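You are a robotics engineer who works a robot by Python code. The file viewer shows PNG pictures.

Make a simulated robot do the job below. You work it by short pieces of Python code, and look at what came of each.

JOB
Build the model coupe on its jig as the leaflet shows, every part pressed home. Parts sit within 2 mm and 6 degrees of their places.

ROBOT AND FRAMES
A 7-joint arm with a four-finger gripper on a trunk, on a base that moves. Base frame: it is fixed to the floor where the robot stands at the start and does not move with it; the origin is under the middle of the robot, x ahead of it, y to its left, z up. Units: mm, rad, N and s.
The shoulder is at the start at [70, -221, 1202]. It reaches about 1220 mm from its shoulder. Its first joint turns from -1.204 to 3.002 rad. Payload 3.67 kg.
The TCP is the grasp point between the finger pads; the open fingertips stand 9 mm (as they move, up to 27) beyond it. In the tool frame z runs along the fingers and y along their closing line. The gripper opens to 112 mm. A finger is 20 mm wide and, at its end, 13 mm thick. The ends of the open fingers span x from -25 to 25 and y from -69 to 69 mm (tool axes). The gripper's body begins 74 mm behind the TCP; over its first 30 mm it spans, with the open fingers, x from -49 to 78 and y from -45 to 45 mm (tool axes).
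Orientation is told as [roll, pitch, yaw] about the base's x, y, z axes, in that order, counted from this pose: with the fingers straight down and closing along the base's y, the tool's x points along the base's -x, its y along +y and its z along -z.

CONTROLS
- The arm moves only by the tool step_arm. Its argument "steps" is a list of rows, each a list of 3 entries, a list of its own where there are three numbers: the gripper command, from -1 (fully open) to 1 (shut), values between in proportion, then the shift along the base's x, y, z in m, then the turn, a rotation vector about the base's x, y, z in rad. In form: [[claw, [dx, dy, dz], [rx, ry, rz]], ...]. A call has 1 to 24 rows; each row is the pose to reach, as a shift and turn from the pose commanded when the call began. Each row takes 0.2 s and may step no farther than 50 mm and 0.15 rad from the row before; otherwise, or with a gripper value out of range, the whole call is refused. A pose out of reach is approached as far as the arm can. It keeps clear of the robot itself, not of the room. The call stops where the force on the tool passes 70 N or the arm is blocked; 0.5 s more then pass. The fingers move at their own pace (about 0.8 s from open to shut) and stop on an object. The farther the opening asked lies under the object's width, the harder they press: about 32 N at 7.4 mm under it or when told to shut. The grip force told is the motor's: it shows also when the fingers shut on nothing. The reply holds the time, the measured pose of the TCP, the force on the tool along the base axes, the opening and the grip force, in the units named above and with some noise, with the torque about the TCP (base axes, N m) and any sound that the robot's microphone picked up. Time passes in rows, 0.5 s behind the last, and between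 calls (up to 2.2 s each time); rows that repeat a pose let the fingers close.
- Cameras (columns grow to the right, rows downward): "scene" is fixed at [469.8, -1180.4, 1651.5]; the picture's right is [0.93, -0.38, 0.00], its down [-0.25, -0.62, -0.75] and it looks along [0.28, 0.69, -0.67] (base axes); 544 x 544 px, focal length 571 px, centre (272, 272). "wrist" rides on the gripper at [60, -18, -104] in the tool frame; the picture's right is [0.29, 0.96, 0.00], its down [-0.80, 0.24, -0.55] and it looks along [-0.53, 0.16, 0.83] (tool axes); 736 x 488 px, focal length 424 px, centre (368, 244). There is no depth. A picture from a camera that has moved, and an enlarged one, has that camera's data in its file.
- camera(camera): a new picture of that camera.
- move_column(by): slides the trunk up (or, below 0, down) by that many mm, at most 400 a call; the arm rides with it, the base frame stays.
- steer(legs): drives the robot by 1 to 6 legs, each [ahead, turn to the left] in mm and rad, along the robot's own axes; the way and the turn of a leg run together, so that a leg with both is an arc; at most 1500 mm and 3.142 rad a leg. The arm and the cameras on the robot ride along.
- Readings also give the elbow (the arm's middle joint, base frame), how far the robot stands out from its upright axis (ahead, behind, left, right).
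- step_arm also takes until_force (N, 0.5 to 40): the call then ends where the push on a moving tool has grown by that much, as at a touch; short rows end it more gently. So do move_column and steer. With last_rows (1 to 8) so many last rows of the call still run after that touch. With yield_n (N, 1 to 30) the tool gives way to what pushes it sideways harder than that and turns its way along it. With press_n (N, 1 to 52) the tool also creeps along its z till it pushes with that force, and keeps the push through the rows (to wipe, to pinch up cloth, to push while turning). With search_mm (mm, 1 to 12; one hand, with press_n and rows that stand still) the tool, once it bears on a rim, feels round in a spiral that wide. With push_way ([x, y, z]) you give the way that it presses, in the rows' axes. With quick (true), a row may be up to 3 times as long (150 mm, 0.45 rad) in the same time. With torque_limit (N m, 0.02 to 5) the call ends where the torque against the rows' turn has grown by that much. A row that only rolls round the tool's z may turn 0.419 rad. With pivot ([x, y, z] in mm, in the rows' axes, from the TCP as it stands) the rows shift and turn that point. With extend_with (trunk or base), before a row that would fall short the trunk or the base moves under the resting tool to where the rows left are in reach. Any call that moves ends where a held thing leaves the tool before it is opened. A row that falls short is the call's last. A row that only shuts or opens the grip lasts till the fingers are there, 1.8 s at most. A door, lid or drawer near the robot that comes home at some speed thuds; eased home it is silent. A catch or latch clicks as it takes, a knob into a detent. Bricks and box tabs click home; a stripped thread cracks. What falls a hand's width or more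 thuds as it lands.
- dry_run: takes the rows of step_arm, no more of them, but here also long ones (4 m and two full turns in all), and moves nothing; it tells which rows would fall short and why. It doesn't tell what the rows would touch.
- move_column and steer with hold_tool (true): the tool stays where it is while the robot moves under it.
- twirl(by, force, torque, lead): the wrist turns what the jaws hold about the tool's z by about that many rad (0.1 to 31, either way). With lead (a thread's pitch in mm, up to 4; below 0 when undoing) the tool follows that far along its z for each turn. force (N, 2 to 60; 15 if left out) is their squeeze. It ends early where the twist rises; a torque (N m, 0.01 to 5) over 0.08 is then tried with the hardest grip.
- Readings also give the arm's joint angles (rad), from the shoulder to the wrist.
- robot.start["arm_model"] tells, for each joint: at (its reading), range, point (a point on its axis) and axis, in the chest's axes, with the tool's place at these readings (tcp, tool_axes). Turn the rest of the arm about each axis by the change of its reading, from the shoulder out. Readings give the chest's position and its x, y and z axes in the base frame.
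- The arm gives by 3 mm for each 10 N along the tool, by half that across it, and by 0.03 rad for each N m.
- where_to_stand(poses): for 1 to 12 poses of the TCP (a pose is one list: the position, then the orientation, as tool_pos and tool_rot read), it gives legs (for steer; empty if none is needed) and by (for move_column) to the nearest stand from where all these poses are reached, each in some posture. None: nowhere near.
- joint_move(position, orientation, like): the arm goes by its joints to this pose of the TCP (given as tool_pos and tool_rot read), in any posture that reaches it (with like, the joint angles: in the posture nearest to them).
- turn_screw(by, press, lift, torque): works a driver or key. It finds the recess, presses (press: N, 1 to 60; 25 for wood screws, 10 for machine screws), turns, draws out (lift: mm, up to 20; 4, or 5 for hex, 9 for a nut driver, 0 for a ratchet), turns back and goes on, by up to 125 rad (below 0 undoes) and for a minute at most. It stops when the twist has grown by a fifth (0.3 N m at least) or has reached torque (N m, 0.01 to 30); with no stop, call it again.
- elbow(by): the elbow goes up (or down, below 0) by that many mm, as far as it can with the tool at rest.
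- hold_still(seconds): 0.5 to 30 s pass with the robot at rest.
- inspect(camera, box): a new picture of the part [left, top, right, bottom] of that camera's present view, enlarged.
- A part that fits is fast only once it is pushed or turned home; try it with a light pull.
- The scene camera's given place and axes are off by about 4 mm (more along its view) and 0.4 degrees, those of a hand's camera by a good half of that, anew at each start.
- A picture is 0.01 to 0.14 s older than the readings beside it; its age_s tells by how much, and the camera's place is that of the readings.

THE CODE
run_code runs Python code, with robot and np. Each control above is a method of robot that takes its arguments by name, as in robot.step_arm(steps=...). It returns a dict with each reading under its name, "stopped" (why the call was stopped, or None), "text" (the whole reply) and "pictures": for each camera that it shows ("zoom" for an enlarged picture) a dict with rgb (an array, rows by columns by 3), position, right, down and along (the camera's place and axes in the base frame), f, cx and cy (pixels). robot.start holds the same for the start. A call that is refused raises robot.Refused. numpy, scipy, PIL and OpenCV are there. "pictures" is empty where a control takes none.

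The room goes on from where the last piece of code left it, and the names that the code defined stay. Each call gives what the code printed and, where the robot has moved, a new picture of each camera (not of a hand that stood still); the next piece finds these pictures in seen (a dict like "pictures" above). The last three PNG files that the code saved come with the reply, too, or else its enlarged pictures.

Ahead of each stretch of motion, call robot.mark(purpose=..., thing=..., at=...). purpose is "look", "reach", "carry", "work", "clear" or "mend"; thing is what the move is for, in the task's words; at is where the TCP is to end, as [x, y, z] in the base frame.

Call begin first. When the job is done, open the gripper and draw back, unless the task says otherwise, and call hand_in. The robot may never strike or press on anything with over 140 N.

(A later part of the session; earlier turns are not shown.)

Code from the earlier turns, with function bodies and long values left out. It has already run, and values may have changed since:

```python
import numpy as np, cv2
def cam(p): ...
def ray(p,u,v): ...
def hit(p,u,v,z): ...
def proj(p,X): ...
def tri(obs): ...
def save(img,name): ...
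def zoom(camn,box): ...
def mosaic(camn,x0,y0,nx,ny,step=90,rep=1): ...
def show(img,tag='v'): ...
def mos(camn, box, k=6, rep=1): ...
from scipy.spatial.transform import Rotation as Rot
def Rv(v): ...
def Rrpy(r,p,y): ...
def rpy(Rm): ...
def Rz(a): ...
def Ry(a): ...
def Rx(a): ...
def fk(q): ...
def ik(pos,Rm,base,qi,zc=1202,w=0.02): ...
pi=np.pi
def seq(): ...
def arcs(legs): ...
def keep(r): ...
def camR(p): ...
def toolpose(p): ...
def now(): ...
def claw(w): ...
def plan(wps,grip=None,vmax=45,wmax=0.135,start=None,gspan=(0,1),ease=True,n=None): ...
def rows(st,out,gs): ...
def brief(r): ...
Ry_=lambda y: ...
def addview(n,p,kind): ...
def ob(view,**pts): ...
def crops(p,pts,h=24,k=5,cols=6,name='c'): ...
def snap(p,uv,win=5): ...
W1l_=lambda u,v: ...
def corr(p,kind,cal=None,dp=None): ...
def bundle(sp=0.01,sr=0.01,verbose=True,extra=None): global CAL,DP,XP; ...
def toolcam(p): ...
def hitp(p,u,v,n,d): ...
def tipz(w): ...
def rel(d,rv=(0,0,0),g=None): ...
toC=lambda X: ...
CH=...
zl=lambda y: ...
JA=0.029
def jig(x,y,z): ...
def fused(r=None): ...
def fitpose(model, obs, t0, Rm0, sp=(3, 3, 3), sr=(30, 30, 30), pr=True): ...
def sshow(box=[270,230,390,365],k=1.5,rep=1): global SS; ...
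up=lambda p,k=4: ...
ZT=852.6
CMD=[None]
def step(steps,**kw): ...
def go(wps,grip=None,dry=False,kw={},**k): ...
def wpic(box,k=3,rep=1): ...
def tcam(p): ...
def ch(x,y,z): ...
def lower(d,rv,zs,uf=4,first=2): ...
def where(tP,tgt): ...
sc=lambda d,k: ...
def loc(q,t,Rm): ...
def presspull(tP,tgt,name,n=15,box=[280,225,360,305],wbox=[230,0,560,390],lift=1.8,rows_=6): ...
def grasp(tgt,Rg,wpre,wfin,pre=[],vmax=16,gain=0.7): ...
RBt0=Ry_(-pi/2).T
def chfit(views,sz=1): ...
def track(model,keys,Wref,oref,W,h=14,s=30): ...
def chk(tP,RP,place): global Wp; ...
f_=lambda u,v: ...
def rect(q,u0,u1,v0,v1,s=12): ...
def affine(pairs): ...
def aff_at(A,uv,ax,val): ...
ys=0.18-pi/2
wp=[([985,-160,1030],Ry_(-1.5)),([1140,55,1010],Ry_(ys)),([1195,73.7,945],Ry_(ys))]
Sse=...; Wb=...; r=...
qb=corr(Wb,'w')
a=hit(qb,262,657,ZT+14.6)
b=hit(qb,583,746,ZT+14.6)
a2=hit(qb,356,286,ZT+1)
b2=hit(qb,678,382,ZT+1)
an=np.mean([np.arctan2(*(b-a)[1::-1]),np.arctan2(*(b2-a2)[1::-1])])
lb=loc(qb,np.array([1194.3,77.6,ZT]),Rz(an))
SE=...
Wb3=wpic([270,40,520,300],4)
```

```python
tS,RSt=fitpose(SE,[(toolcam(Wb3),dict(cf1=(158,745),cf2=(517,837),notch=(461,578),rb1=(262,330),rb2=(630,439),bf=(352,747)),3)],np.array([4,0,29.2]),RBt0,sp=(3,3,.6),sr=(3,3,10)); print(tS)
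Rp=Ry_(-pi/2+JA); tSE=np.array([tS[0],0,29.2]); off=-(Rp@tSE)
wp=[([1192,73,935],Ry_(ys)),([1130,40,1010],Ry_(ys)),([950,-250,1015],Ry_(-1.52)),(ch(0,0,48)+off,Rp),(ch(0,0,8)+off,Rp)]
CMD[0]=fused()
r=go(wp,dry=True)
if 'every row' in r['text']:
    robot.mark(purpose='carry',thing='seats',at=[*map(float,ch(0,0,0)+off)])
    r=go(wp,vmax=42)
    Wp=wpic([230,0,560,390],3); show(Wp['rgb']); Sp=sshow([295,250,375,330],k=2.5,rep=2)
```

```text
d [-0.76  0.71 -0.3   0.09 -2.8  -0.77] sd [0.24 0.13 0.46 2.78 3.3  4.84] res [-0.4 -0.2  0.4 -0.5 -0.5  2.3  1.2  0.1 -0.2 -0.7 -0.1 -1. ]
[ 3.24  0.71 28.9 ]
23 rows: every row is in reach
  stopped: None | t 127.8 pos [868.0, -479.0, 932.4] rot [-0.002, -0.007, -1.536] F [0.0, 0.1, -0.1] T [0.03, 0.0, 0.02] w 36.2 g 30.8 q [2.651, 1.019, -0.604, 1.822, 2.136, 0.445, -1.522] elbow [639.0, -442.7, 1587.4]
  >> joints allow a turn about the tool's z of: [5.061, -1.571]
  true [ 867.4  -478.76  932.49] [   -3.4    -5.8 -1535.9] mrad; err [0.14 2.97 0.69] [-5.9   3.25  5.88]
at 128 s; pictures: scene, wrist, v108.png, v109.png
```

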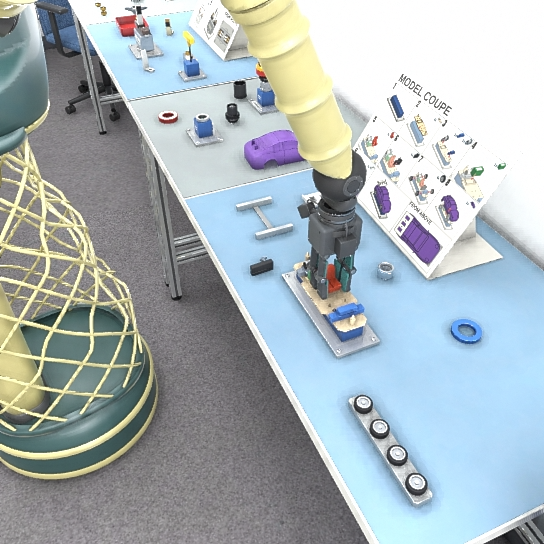

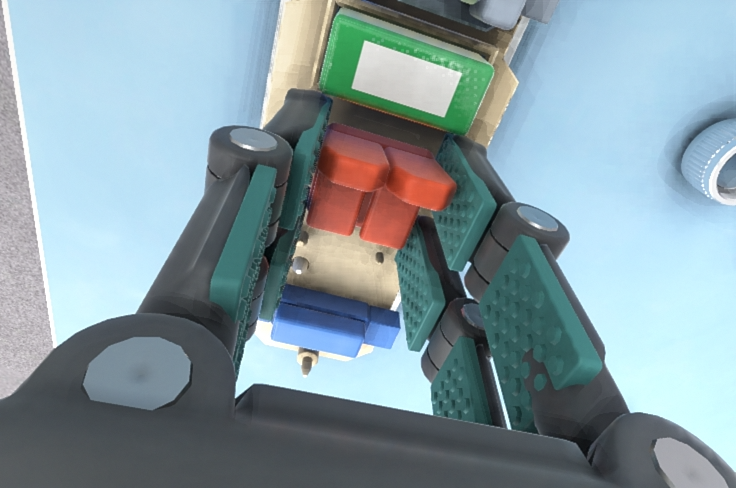

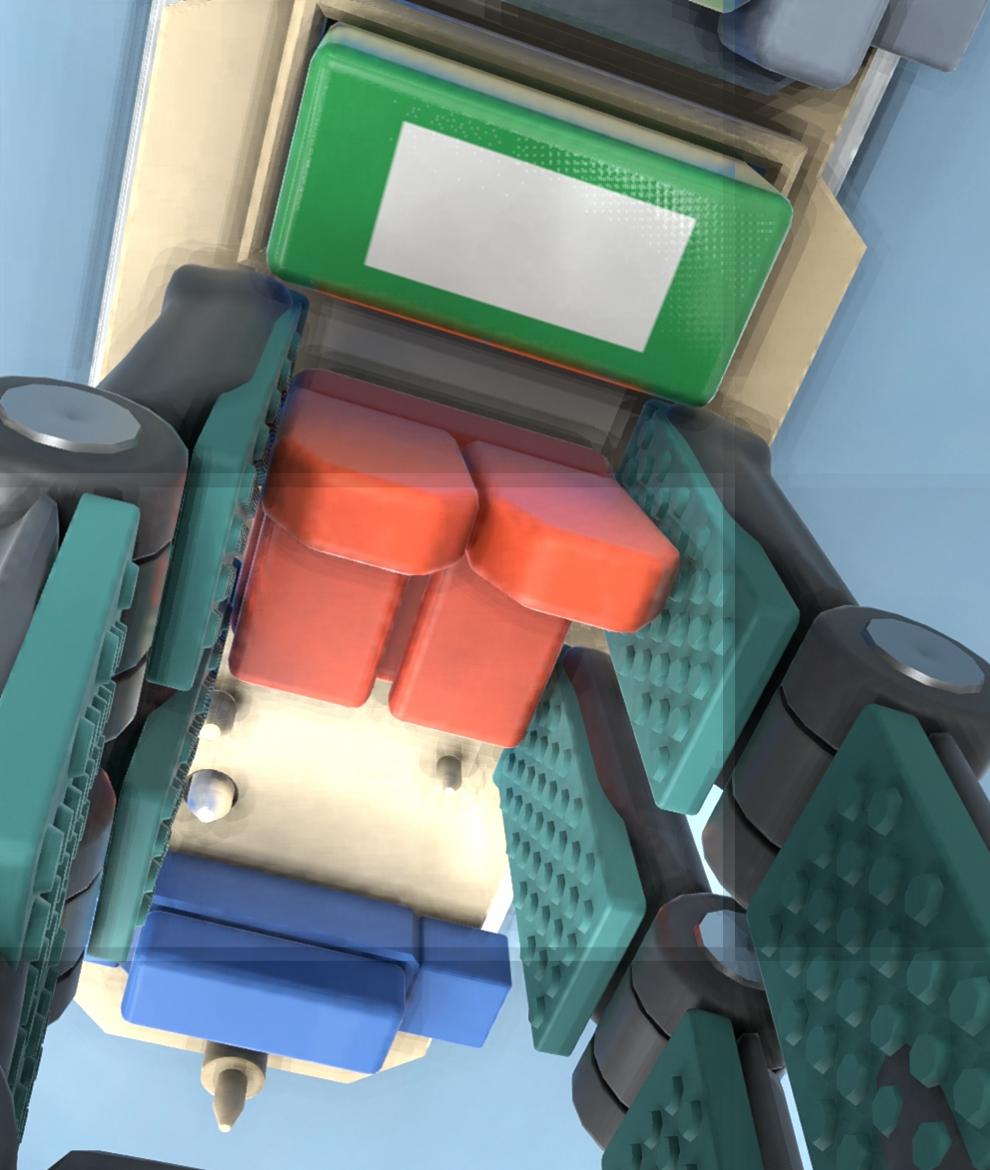

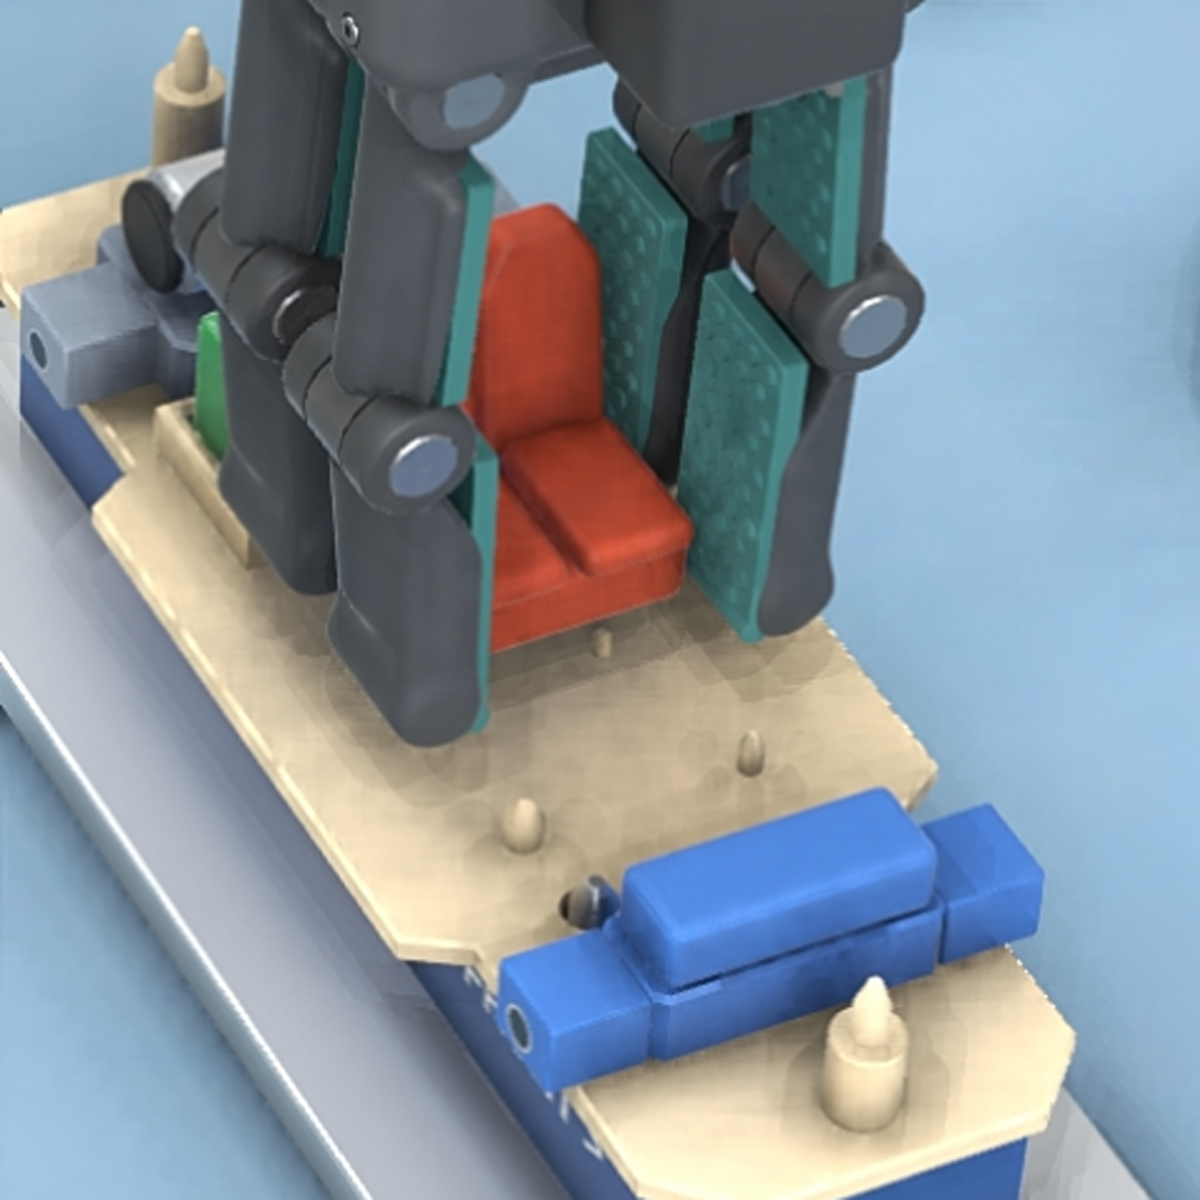

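```python
import inspect as _i
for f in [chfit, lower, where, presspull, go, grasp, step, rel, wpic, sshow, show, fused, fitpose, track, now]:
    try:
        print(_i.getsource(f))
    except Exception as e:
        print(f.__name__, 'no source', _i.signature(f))
print(CH)
print(SE)
show(Wp)
```

```text
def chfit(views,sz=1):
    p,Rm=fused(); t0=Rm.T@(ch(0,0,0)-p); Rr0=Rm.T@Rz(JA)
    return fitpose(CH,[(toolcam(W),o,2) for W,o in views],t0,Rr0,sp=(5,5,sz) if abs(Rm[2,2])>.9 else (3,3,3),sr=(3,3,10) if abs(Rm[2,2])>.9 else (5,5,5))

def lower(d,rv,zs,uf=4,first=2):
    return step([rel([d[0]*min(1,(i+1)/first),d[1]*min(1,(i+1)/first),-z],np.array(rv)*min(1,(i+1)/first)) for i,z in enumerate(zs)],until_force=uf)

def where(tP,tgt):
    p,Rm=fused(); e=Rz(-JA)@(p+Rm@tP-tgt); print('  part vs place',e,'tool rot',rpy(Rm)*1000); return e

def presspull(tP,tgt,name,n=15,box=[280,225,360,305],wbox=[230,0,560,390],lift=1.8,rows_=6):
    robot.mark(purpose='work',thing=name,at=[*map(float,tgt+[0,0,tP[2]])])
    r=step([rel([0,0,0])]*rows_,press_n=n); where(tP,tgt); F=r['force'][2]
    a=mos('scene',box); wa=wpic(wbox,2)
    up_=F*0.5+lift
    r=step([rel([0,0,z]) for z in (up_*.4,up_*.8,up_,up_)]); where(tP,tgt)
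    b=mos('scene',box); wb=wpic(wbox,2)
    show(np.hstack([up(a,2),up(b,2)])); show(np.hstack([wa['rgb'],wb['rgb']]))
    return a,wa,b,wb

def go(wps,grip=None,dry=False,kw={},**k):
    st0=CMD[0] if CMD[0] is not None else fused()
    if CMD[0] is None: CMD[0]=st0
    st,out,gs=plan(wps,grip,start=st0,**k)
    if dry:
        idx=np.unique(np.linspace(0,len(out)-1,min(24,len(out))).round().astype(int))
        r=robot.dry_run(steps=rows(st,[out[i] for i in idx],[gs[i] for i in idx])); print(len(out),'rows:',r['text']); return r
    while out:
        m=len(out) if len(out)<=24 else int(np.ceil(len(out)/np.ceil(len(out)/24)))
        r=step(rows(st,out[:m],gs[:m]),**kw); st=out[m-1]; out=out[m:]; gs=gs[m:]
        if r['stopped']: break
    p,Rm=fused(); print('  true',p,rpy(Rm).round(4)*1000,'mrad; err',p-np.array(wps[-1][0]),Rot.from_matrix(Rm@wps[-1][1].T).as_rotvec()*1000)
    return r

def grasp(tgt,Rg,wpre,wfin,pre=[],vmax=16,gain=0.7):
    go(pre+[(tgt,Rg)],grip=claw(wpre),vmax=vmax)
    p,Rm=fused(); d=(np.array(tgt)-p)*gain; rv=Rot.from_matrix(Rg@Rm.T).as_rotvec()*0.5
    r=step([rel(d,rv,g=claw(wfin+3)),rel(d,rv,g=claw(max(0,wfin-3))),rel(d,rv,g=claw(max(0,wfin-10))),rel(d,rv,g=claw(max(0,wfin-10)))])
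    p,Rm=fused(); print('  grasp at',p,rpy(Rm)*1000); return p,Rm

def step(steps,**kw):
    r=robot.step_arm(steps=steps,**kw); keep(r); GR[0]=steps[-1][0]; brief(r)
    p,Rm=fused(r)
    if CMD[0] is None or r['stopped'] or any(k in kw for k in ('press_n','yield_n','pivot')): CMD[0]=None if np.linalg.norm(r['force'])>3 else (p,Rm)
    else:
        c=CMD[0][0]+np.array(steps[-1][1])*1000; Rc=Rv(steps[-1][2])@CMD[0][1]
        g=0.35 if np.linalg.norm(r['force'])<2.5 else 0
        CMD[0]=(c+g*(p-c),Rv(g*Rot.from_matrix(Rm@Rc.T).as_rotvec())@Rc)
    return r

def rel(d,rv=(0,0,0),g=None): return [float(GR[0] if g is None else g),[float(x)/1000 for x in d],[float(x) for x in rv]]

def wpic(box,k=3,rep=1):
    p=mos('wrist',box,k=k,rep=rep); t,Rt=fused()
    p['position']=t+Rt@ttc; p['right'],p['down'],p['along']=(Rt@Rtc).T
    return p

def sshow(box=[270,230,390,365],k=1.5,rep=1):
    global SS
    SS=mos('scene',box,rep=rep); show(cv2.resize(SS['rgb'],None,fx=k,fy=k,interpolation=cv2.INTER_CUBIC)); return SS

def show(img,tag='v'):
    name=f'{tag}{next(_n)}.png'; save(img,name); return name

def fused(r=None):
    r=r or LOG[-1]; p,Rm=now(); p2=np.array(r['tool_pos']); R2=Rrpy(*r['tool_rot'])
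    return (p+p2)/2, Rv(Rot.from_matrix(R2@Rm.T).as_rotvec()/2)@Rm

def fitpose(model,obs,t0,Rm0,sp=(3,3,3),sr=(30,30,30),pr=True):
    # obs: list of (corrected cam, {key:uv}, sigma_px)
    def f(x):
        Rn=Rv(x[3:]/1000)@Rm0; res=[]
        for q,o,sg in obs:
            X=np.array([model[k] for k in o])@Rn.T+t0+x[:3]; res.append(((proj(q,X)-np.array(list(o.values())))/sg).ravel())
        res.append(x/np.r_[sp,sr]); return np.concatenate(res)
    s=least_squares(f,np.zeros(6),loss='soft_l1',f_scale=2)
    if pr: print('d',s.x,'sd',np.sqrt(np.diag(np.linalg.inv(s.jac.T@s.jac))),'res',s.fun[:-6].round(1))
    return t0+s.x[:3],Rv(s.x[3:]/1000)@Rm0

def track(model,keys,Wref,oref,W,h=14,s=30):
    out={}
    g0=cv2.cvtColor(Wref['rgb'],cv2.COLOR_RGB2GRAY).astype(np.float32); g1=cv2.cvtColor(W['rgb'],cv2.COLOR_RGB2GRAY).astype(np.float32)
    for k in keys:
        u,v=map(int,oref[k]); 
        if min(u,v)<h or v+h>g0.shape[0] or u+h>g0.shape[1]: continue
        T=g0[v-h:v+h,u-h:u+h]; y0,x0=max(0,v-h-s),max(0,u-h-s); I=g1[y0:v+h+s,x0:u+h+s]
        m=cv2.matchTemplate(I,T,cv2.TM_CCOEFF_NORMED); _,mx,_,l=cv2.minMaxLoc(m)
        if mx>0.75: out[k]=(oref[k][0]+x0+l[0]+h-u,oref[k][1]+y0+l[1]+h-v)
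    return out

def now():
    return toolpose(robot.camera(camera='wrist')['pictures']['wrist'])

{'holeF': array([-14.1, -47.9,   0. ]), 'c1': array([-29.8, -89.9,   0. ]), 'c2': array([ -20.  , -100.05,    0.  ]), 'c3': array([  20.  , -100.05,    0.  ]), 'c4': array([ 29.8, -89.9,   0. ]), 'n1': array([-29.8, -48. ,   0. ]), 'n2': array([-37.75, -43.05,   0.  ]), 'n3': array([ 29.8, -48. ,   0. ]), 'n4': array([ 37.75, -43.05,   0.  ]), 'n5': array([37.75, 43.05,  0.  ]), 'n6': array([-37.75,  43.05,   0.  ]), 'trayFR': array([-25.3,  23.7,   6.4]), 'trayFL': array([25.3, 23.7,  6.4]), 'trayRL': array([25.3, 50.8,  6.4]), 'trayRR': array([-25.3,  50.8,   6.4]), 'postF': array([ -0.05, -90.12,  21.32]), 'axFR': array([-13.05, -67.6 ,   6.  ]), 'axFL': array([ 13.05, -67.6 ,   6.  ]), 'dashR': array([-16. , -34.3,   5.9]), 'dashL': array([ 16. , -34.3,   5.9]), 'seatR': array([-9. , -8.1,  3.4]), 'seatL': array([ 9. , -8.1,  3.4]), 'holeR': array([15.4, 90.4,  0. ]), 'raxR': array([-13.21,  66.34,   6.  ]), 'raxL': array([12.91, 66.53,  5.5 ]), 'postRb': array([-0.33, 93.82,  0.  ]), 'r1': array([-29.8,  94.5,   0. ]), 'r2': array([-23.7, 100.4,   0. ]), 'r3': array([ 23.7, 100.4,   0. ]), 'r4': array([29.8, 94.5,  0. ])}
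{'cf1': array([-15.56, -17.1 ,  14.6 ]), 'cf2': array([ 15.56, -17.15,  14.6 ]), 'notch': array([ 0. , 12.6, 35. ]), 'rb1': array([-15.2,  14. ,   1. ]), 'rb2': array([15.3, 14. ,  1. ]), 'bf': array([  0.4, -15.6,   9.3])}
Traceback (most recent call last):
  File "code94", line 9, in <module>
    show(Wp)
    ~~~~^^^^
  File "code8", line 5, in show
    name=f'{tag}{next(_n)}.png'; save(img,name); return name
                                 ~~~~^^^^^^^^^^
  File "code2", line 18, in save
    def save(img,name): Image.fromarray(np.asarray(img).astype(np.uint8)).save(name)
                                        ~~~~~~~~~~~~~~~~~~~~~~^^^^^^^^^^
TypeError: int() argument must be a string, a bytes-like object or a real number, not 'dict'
at 128 s; pictures: none, as the robot has not moved
```

```python
o=dict(n5=(864,246),trayRL=(806,145),trayFR=(238,262),dashR=(211,732),dashL=(449,787),holeF=(212,793),postF=(225,1127),c2=(105,1031),c3=(353,1083))
tK,RK=chfit([(Wp,o)])
print(RK.T@(tS-tK), Rot.from_matrix(RK.T@RSt).as_rotvec()*1000)
im=Wp['rgb'].copy().astype(np.uint8)
q=toolcam(Wp)
for k,v in CH.items():
    u=proj(q,np.array([RK@v+tK]))[0]
    if 0<u[0]<im.shape[1] and 0<u[1]<im.shape[0]:
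        cv2.circle(im,(int(u[0]),int(u[1])),3,(0,255,0),1); cv2.putText(im,k,(int(u[0])+5,int(u[1])),0,0.45,(0,255,0),1)
show(im); show(up(Sp,2))
```

```text
d [ 0.04  0.25 -0.03  0.12  0.59 -2.19] sd [0.12 0.1  0.27 2.85 2.35 1.63] res [-0.1  0.2 -0.  -0.5  0.2  0.3  0.3 -0.4  0.   1.6 -0.6 -1.9  0.5 -0.1  1.1  0.9 -1.8  0. ]
[0.58 2.76 8.95] [-9.19  3.39  4.46]
at 128 s; pictures: v111.png, v112.png
```

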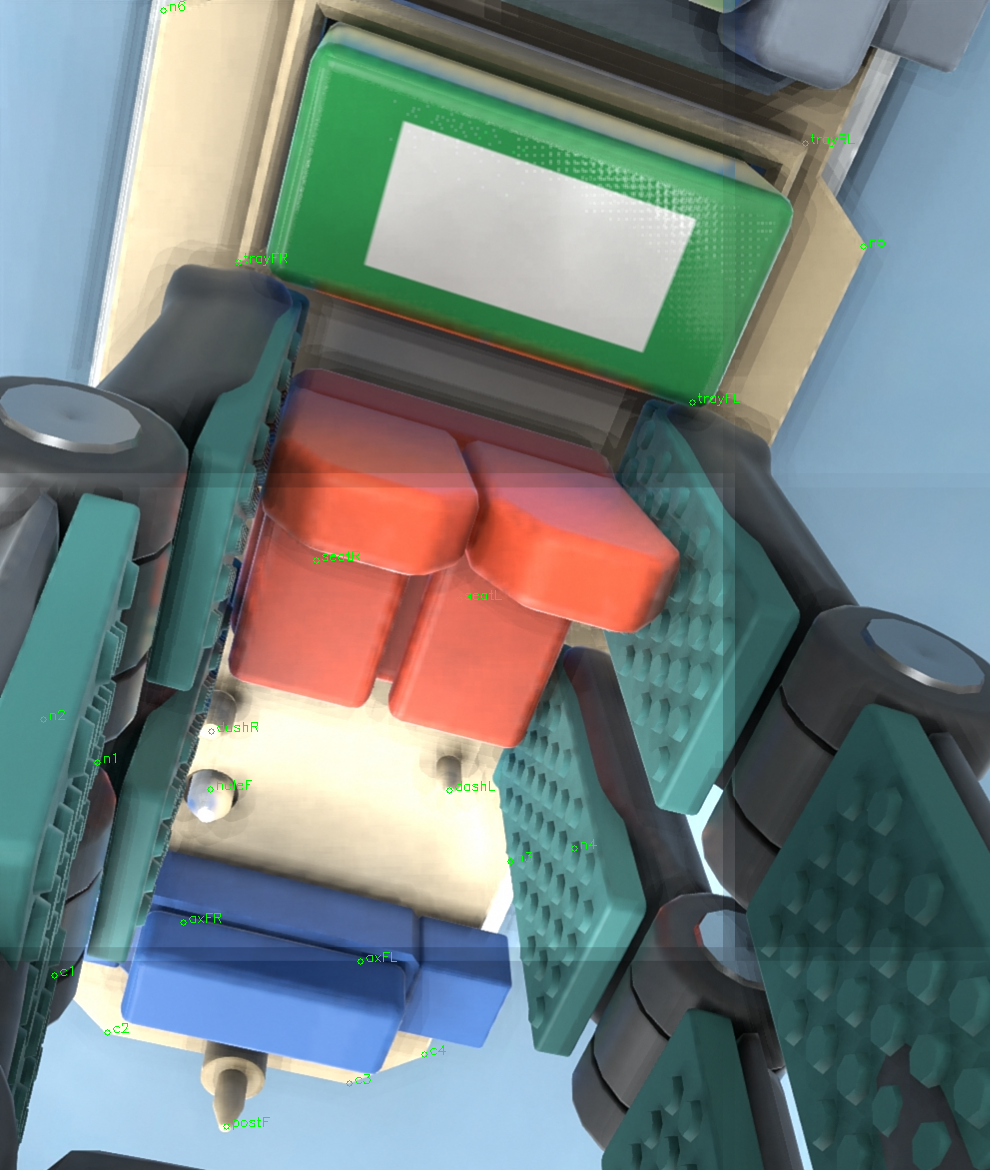

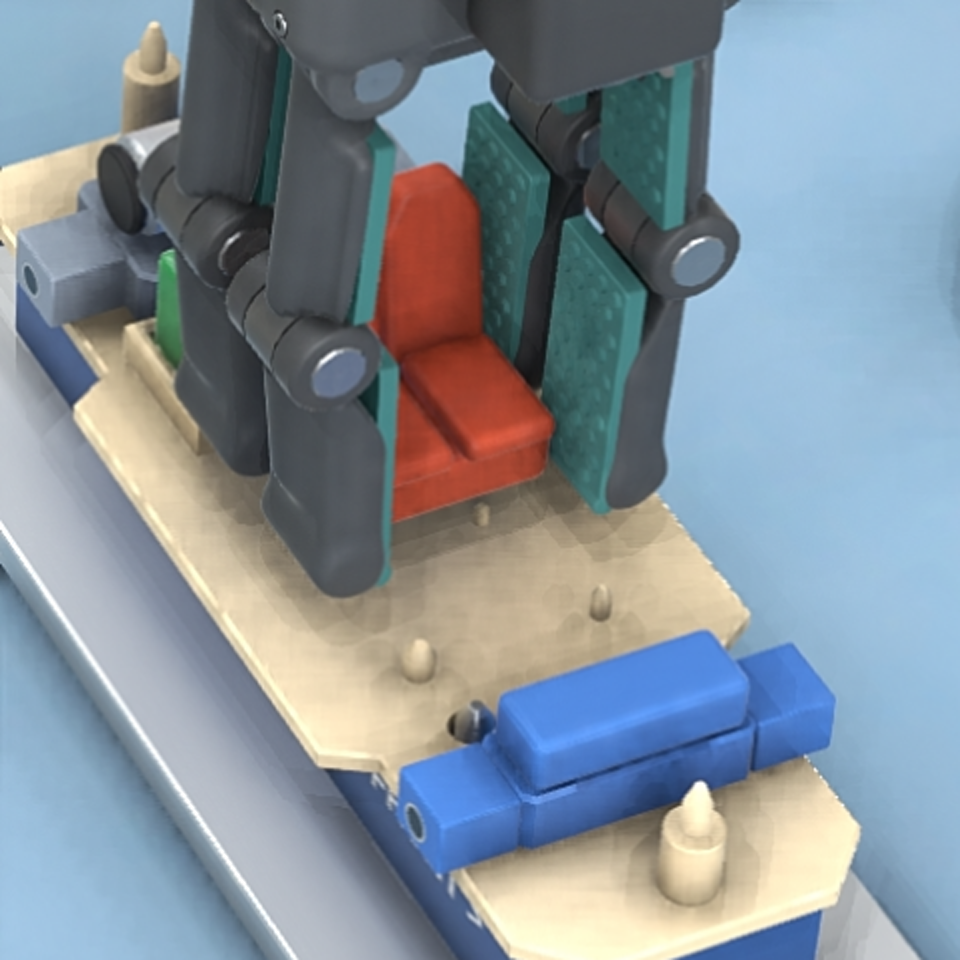

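```python
robot.mark(purpose='carry',thing='seats',at=[*map(float,ch(0,-3.24,29.2))])
d=Rz(JA)@np.array([-0.4,-2.4,0])
r=lower(d[:2],[0.005,-0.003,-0.004],[1.2,2.4,3.4],uf=4)
Wp2=wpic([230,0,560,390],3)
o2=track(CH,list(o),Wp,o,Wp2); print(o2)
tK,RK=chfit([(Wp2,o2)])
print(RK.T@(tS-tK), Rot.from_matrix(RK.T@RSt).as_rotvec()*1000)
where(tSE,ch(0,0,0))
sshow([290,250,360,320],2)
```

```text
stopped: None | t 129.8 pos [868.7, -485.1, 928.0] rot [0.0, 0.003, -1.545] F [0.0, 0.1, 3.3] T [-0.01, 0.03, -0.01] w 36.2 g 30.7 q [2.655, 1.054, -0.602, 1.785, 2.157, 0.461, -1.56] elbow [631.4, -452.3, 1574.3]
  >> joints allow a turn about the tool's z of: [5.061, -1.571]
{'trayFR': (237, 267), 'dashR': (215, 722), 'dashL': (470, 780), 'holeF': (222, 788), 'postF': (237, 1139), 'c2': (110, 1040), 'c3': (371, 1091)}
d [-2.11  1.    1.54 -0.51  0.79 -9.91] sd [0.68 0.17 0.77 2.93 2.84 2.78] res [  0.5 -15.1   1.6   2.7  -3.1   2.3  -1.9   0.1   1.3  -1.2   3.    1.   -2.8  -0.5]
[ 0.51 -1.    5.38] [ -0.91   1.11 -12.67]
  part vs place [ 0.8  -3.11  3.53] tool rot [   -0.48     2.67 -1545.33]
at 130 s; pictures: scene, wrist, v113.png
```

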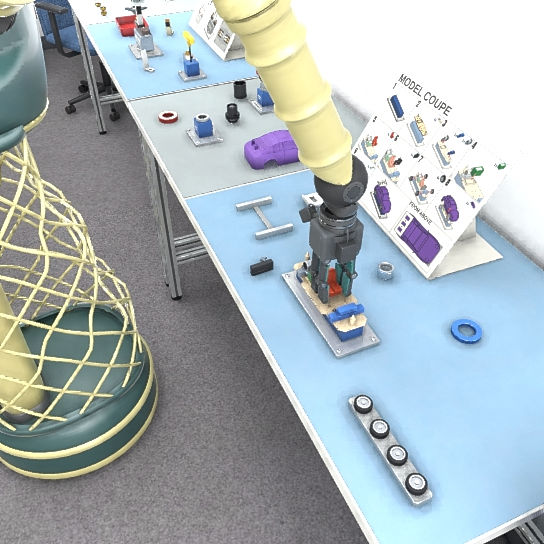

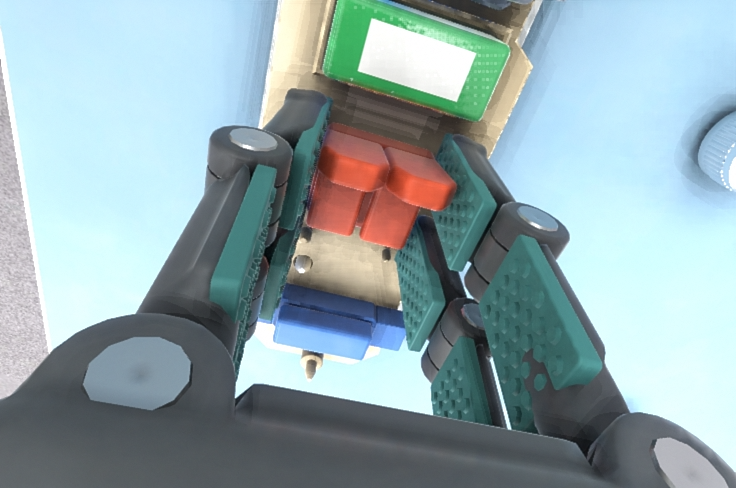

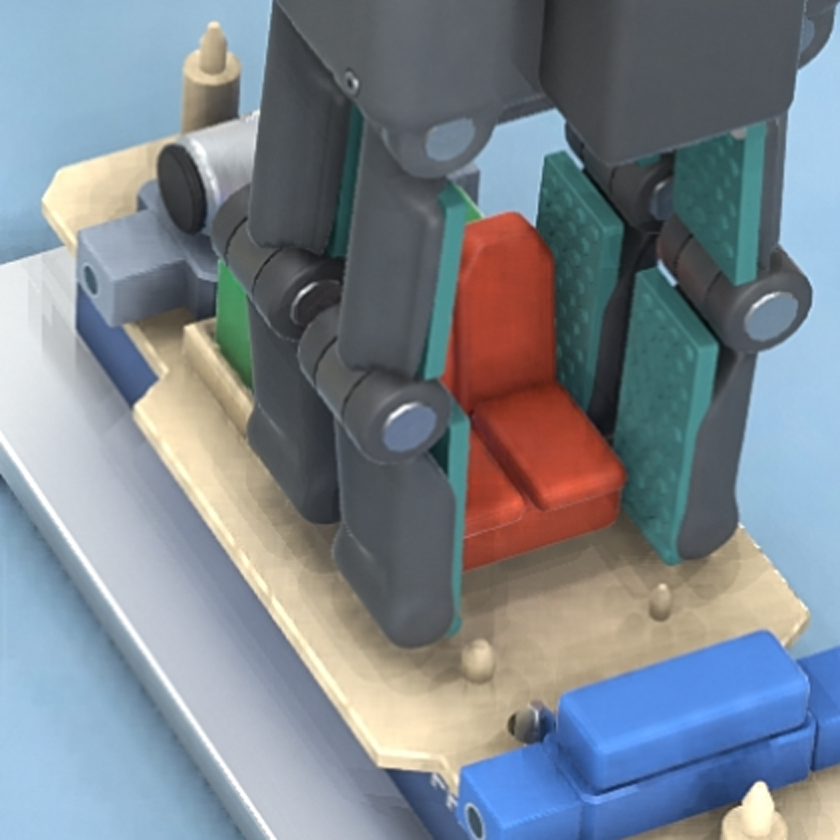

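```python
o2.pop('trayFR')
tK,RK=chfit([(Wp2,o2)])
print(RK.T@(tS-tK), Rot.from_matrix(RK.T@RSt).as_rotvec()*1000)
im=Wp2['rgb'].copy().astype(np.uint8)
q=toolcam(Wp2)
for k,v in CH.items():
    u=proj(q,np.array([RK@v+tK]))[0]
    if 0<u[0]<im.shape[1] and 0<u[1]<im.shape[0]:
        cv2.circle(im,(int(u[0]),int(u[1])),3,(0,255,0),1); cv2.putText(im,k,(int(u[0])+5,int(u[1])),0,0.45,(0,255,0),1)
show(im); print(CMD[0][0] if CMD[0] is not None else None)
```

```text
d [ 0.19  0.99 -0.69 -0.21  0.7  -5.78] sd [0.48 0.32 0.59 2.9  2.74 4.43] res [ 1.8 -0.1 -0.6  0.5 -1.9 -2.   0.8 -0.1  1.5  1.  -2.4  0.3]
[ 0.5  -3.29  3.15] [-0.82  0.8  -8.55]
[ 866.98 -483.1   928.64]
at 130 s; pictures: v114.png
```

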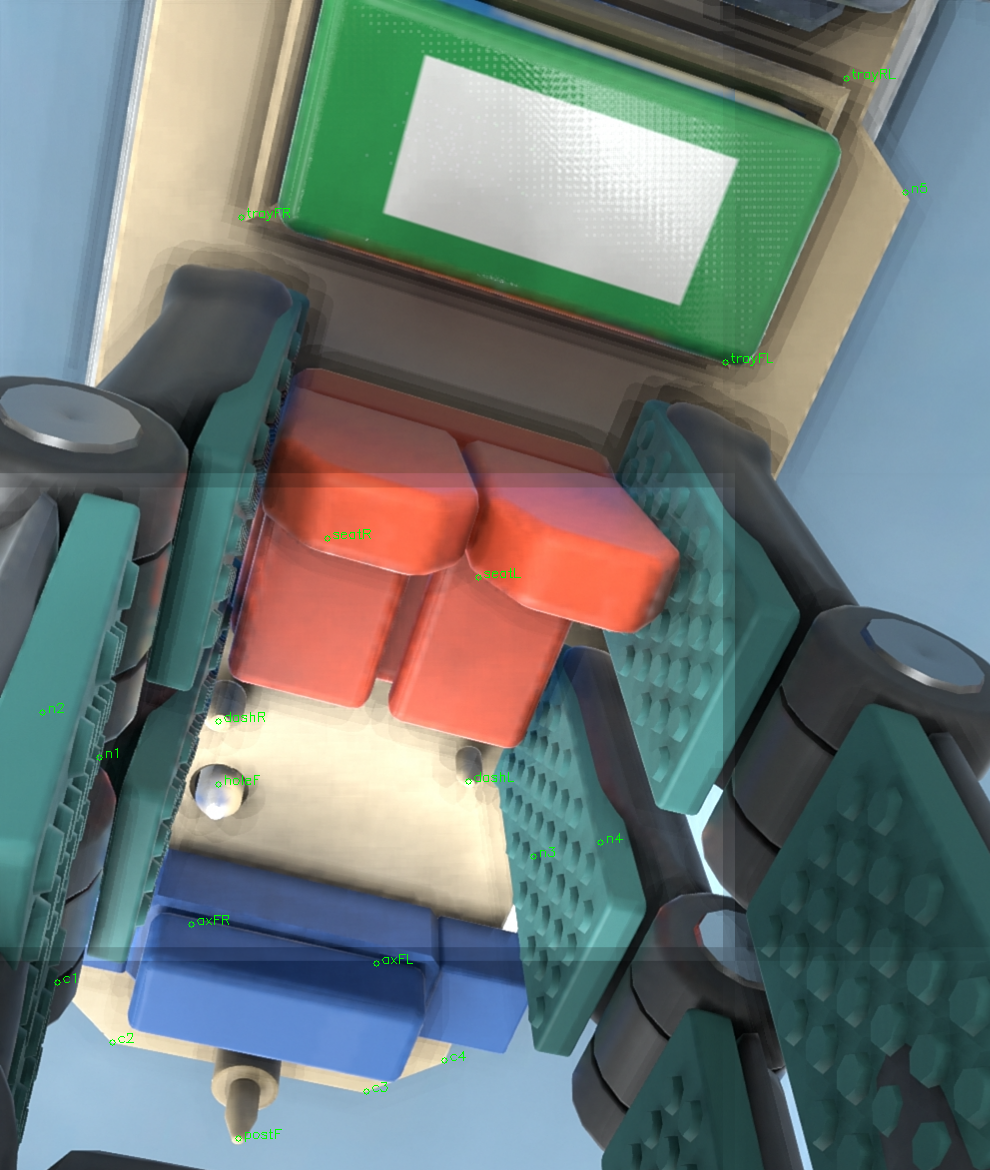

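```python
d=Rz(JA)@np.array([-0.4,2.6,0])
r=step([rel(d*s,np.array([0,0,0.005])*s) for s in (0.25,0.5,0.75,1.0)])
where(tSE,ch(0,0,0))
Wp3=wpic([230,0,560,390],3)
o2.update(n5=(905,191),trayRL=(846,78),trayFR=(246,217))
o3=track(CH,list(o2),Wp2,o2,Wp3,s=45); print(o3)
tK,RK=chfit([(Wp3,o3)])
print(RK.T@(tS-tK), Rot.from_matrix(RK.T@RSt).as_rotvec()*1000)
```

```text
stopped: None | t 130.8 pos [866.0, -482.1, 927.0] rot [0.0, 0.003, -1.545] F [0.2, -0.6, 0.6] T [0.0, 0.01, 0.01] w 36.2 g 31.0 q [2.649, 1.045, -0.6, 1.798, 2.154, 0.45, -1.548] elbow [633.9, -450.4, 1577.8]
  >> joints allow a turn about the tool's z of: [5.061, -1.571]
  part vs place [-1.11  0.52  2.68] tool rot [    0.04     2.81 -1544.92]
{'dashR': (209, 747), 'dashL': (466, 806), 'holeF': (221, 813), 'postF': (235, 1156), 'c2': (110, 1059), 'c3': (363, 1111), 'n5': (893, 232), 'trayRL': (833, 123), 'trayFR': (244, 259)}
d [ 0.07 -0.27  0.11 -0.2  -1.72 -4.4 ] sd [0.12 0.12 0.28 2.84 2.53 1.63] res [ 4.   0.3 -0.9 -0.1 -2.2 -2.7  0.6  1.   0.9  0.7 -0.2 -1.   0.2  0.4  0.6  0.8 -1.8 -0.7]
[-0.12  0.44  3.09] [ 1.73  0.27 -6.76]
at 131 s; pictures: scene, wrist, 1026_zoom.png, 1027_zoom.png, 1028_zoom.png
```

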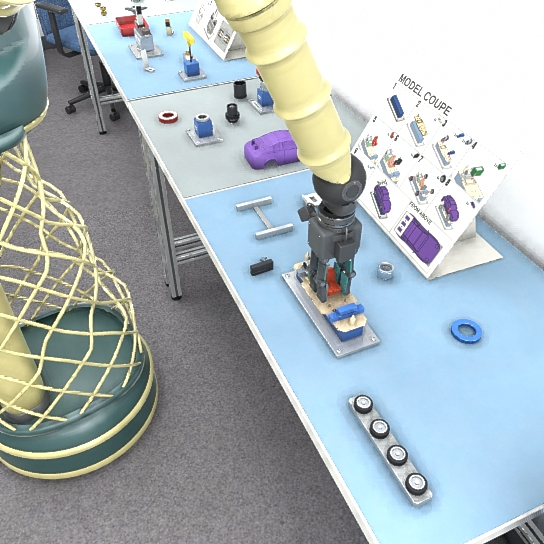

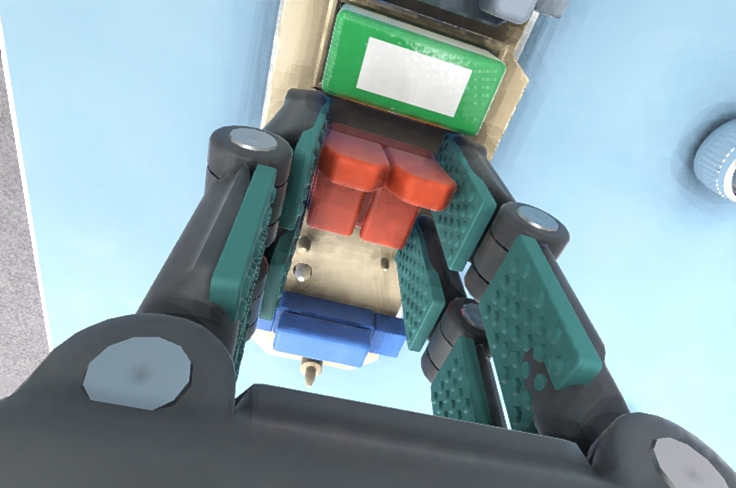

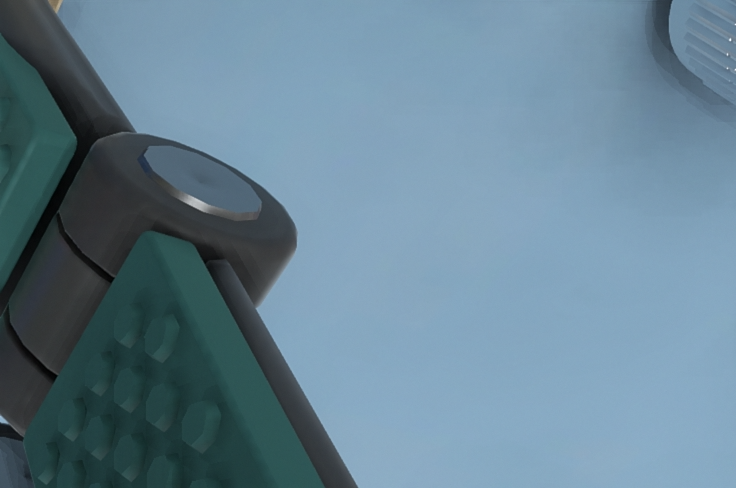

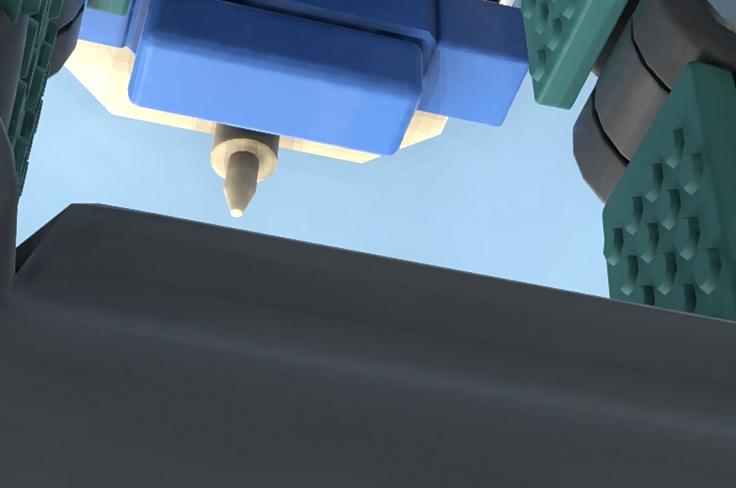

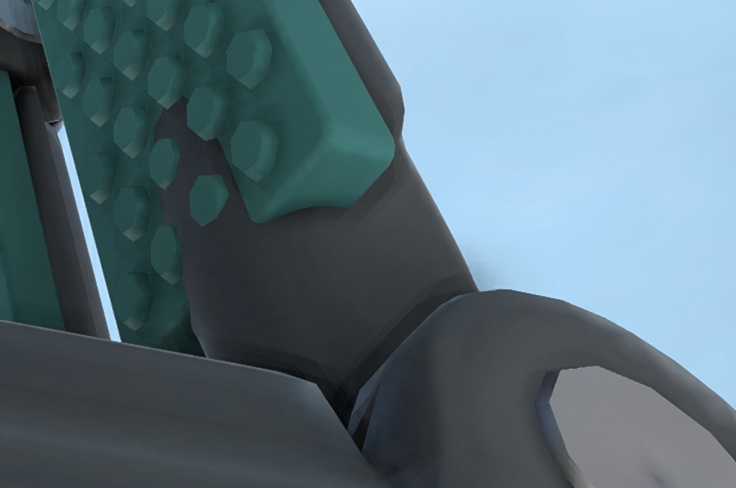

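```python
robot.mark(purpose='work',thing='seats',at=[*map(float,ch(0,-3.24,29.2))])
r=lower([0,0],[0,0,0],[1,2,3,4,5,6],uf=6); print(r['text'][-300:])
where(tSE,ch(0,0,0))
```

```text
stopped: stopped in row 6: the force on the tool changed by as much as was asked; the commanded pose now lies on the row's line, as far along as the tool got | t 132.7 pos [867.7, -481.6, 924.6] rot [-0.001, 0.003, -1.545] F [1.6, -0.4, 2.0] T [-0.1, 0.03, 0.02] w 36.2 g 30.8 q [2.641, 1.054, -0.593, 1.789, 2.147, 0.454, -1.546] elbow [636.0, -452.3, 1575.4]
  >> joints allow a turn about the tool's z of: [5.061, -1.571]
  >> heard: snap
  >> stopped in row 6: the force on the tool changed by as much as was asked; the commanded pose now lies on the row's line, as far along as the tool got
.0, 817.0]
chest position: [281.8, 158.1, 1379.3]
chest axes: [[0.9751, 0.2219, -0.0001], [-0.2219, 0.975, 0.0074], [0.0018, -0.0072, 1.0]]
heard: snap
stopped in row 6: the force on the tool changed by as much as was asked; the commanded pose now lies on the row's line, as far along as the tool got
  part vs place [0.12 0.39 1.14] tool rot [   -0.81     2.52 -1545.12]
at 133 s; pictures: scene, wrist
```

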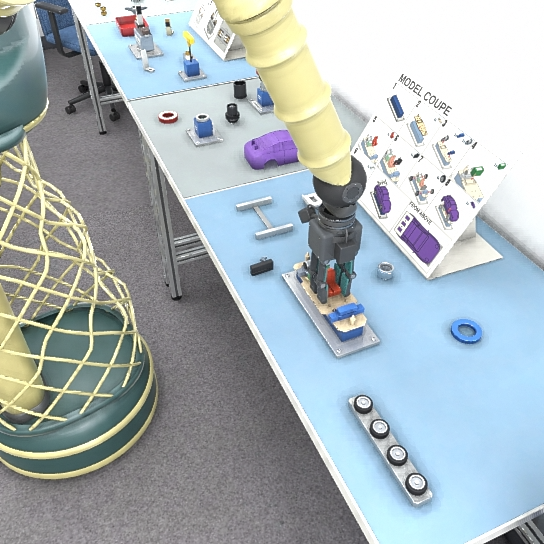

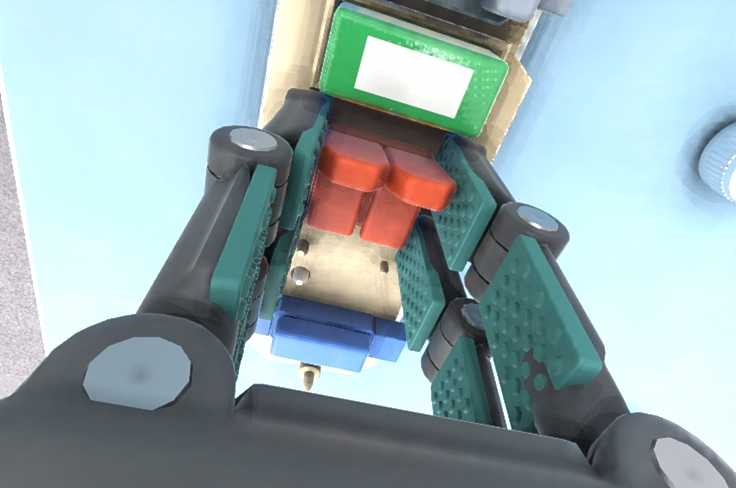

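```python
res=presspull(tSE,ch(0,0,0),'seats',n=15,box=[290,250,370,330],lift=0.8,rows_=5)
```

```text
stopped: None | t 133.9 pos [867.7, -481.6, 924.6] rot [0.0, -0.002, -1.545] F [1.8, -7.7, 14.3] T [0.03, 0.17, 0.04] w 36.2 g 30.8 q [2.641, 1.073, -0.588, 1.77, 2.149, 0.468, -1.56] elbow [634.4, -457.1, 1563.6]
  >> mean force: [2.41, -5.82, 10.93]
  >> joints allow a turn about the tool's z of: [5.061, -1.571]
  part vs place [0.15 0.96 0.74] tool rot [   -0.59    -1.12 -1545.41]
  stopped: None | t 134.8 pos [867.7, -481.6, 924.6] rot [-0.002, 0.002, -1.544] F [0.4, 1.2, 1.1] T [-0.06, 0.02, -0.03] w 36.2 g 30.7 q [2.648, 1.07, -0.593, 1.777, 2.147, 0.466, -1.559] elbow [633.0, -457.6, 1568.0]
  >> joints allow a turn about the tool's z of: [5.061, -1.571]
  part vs place [-0.    0.48  0.25] tool rot [   -1.04     1.99 -1544.49]
at 135 s; pictures: scene, wrist, v115.png, v116.png
```

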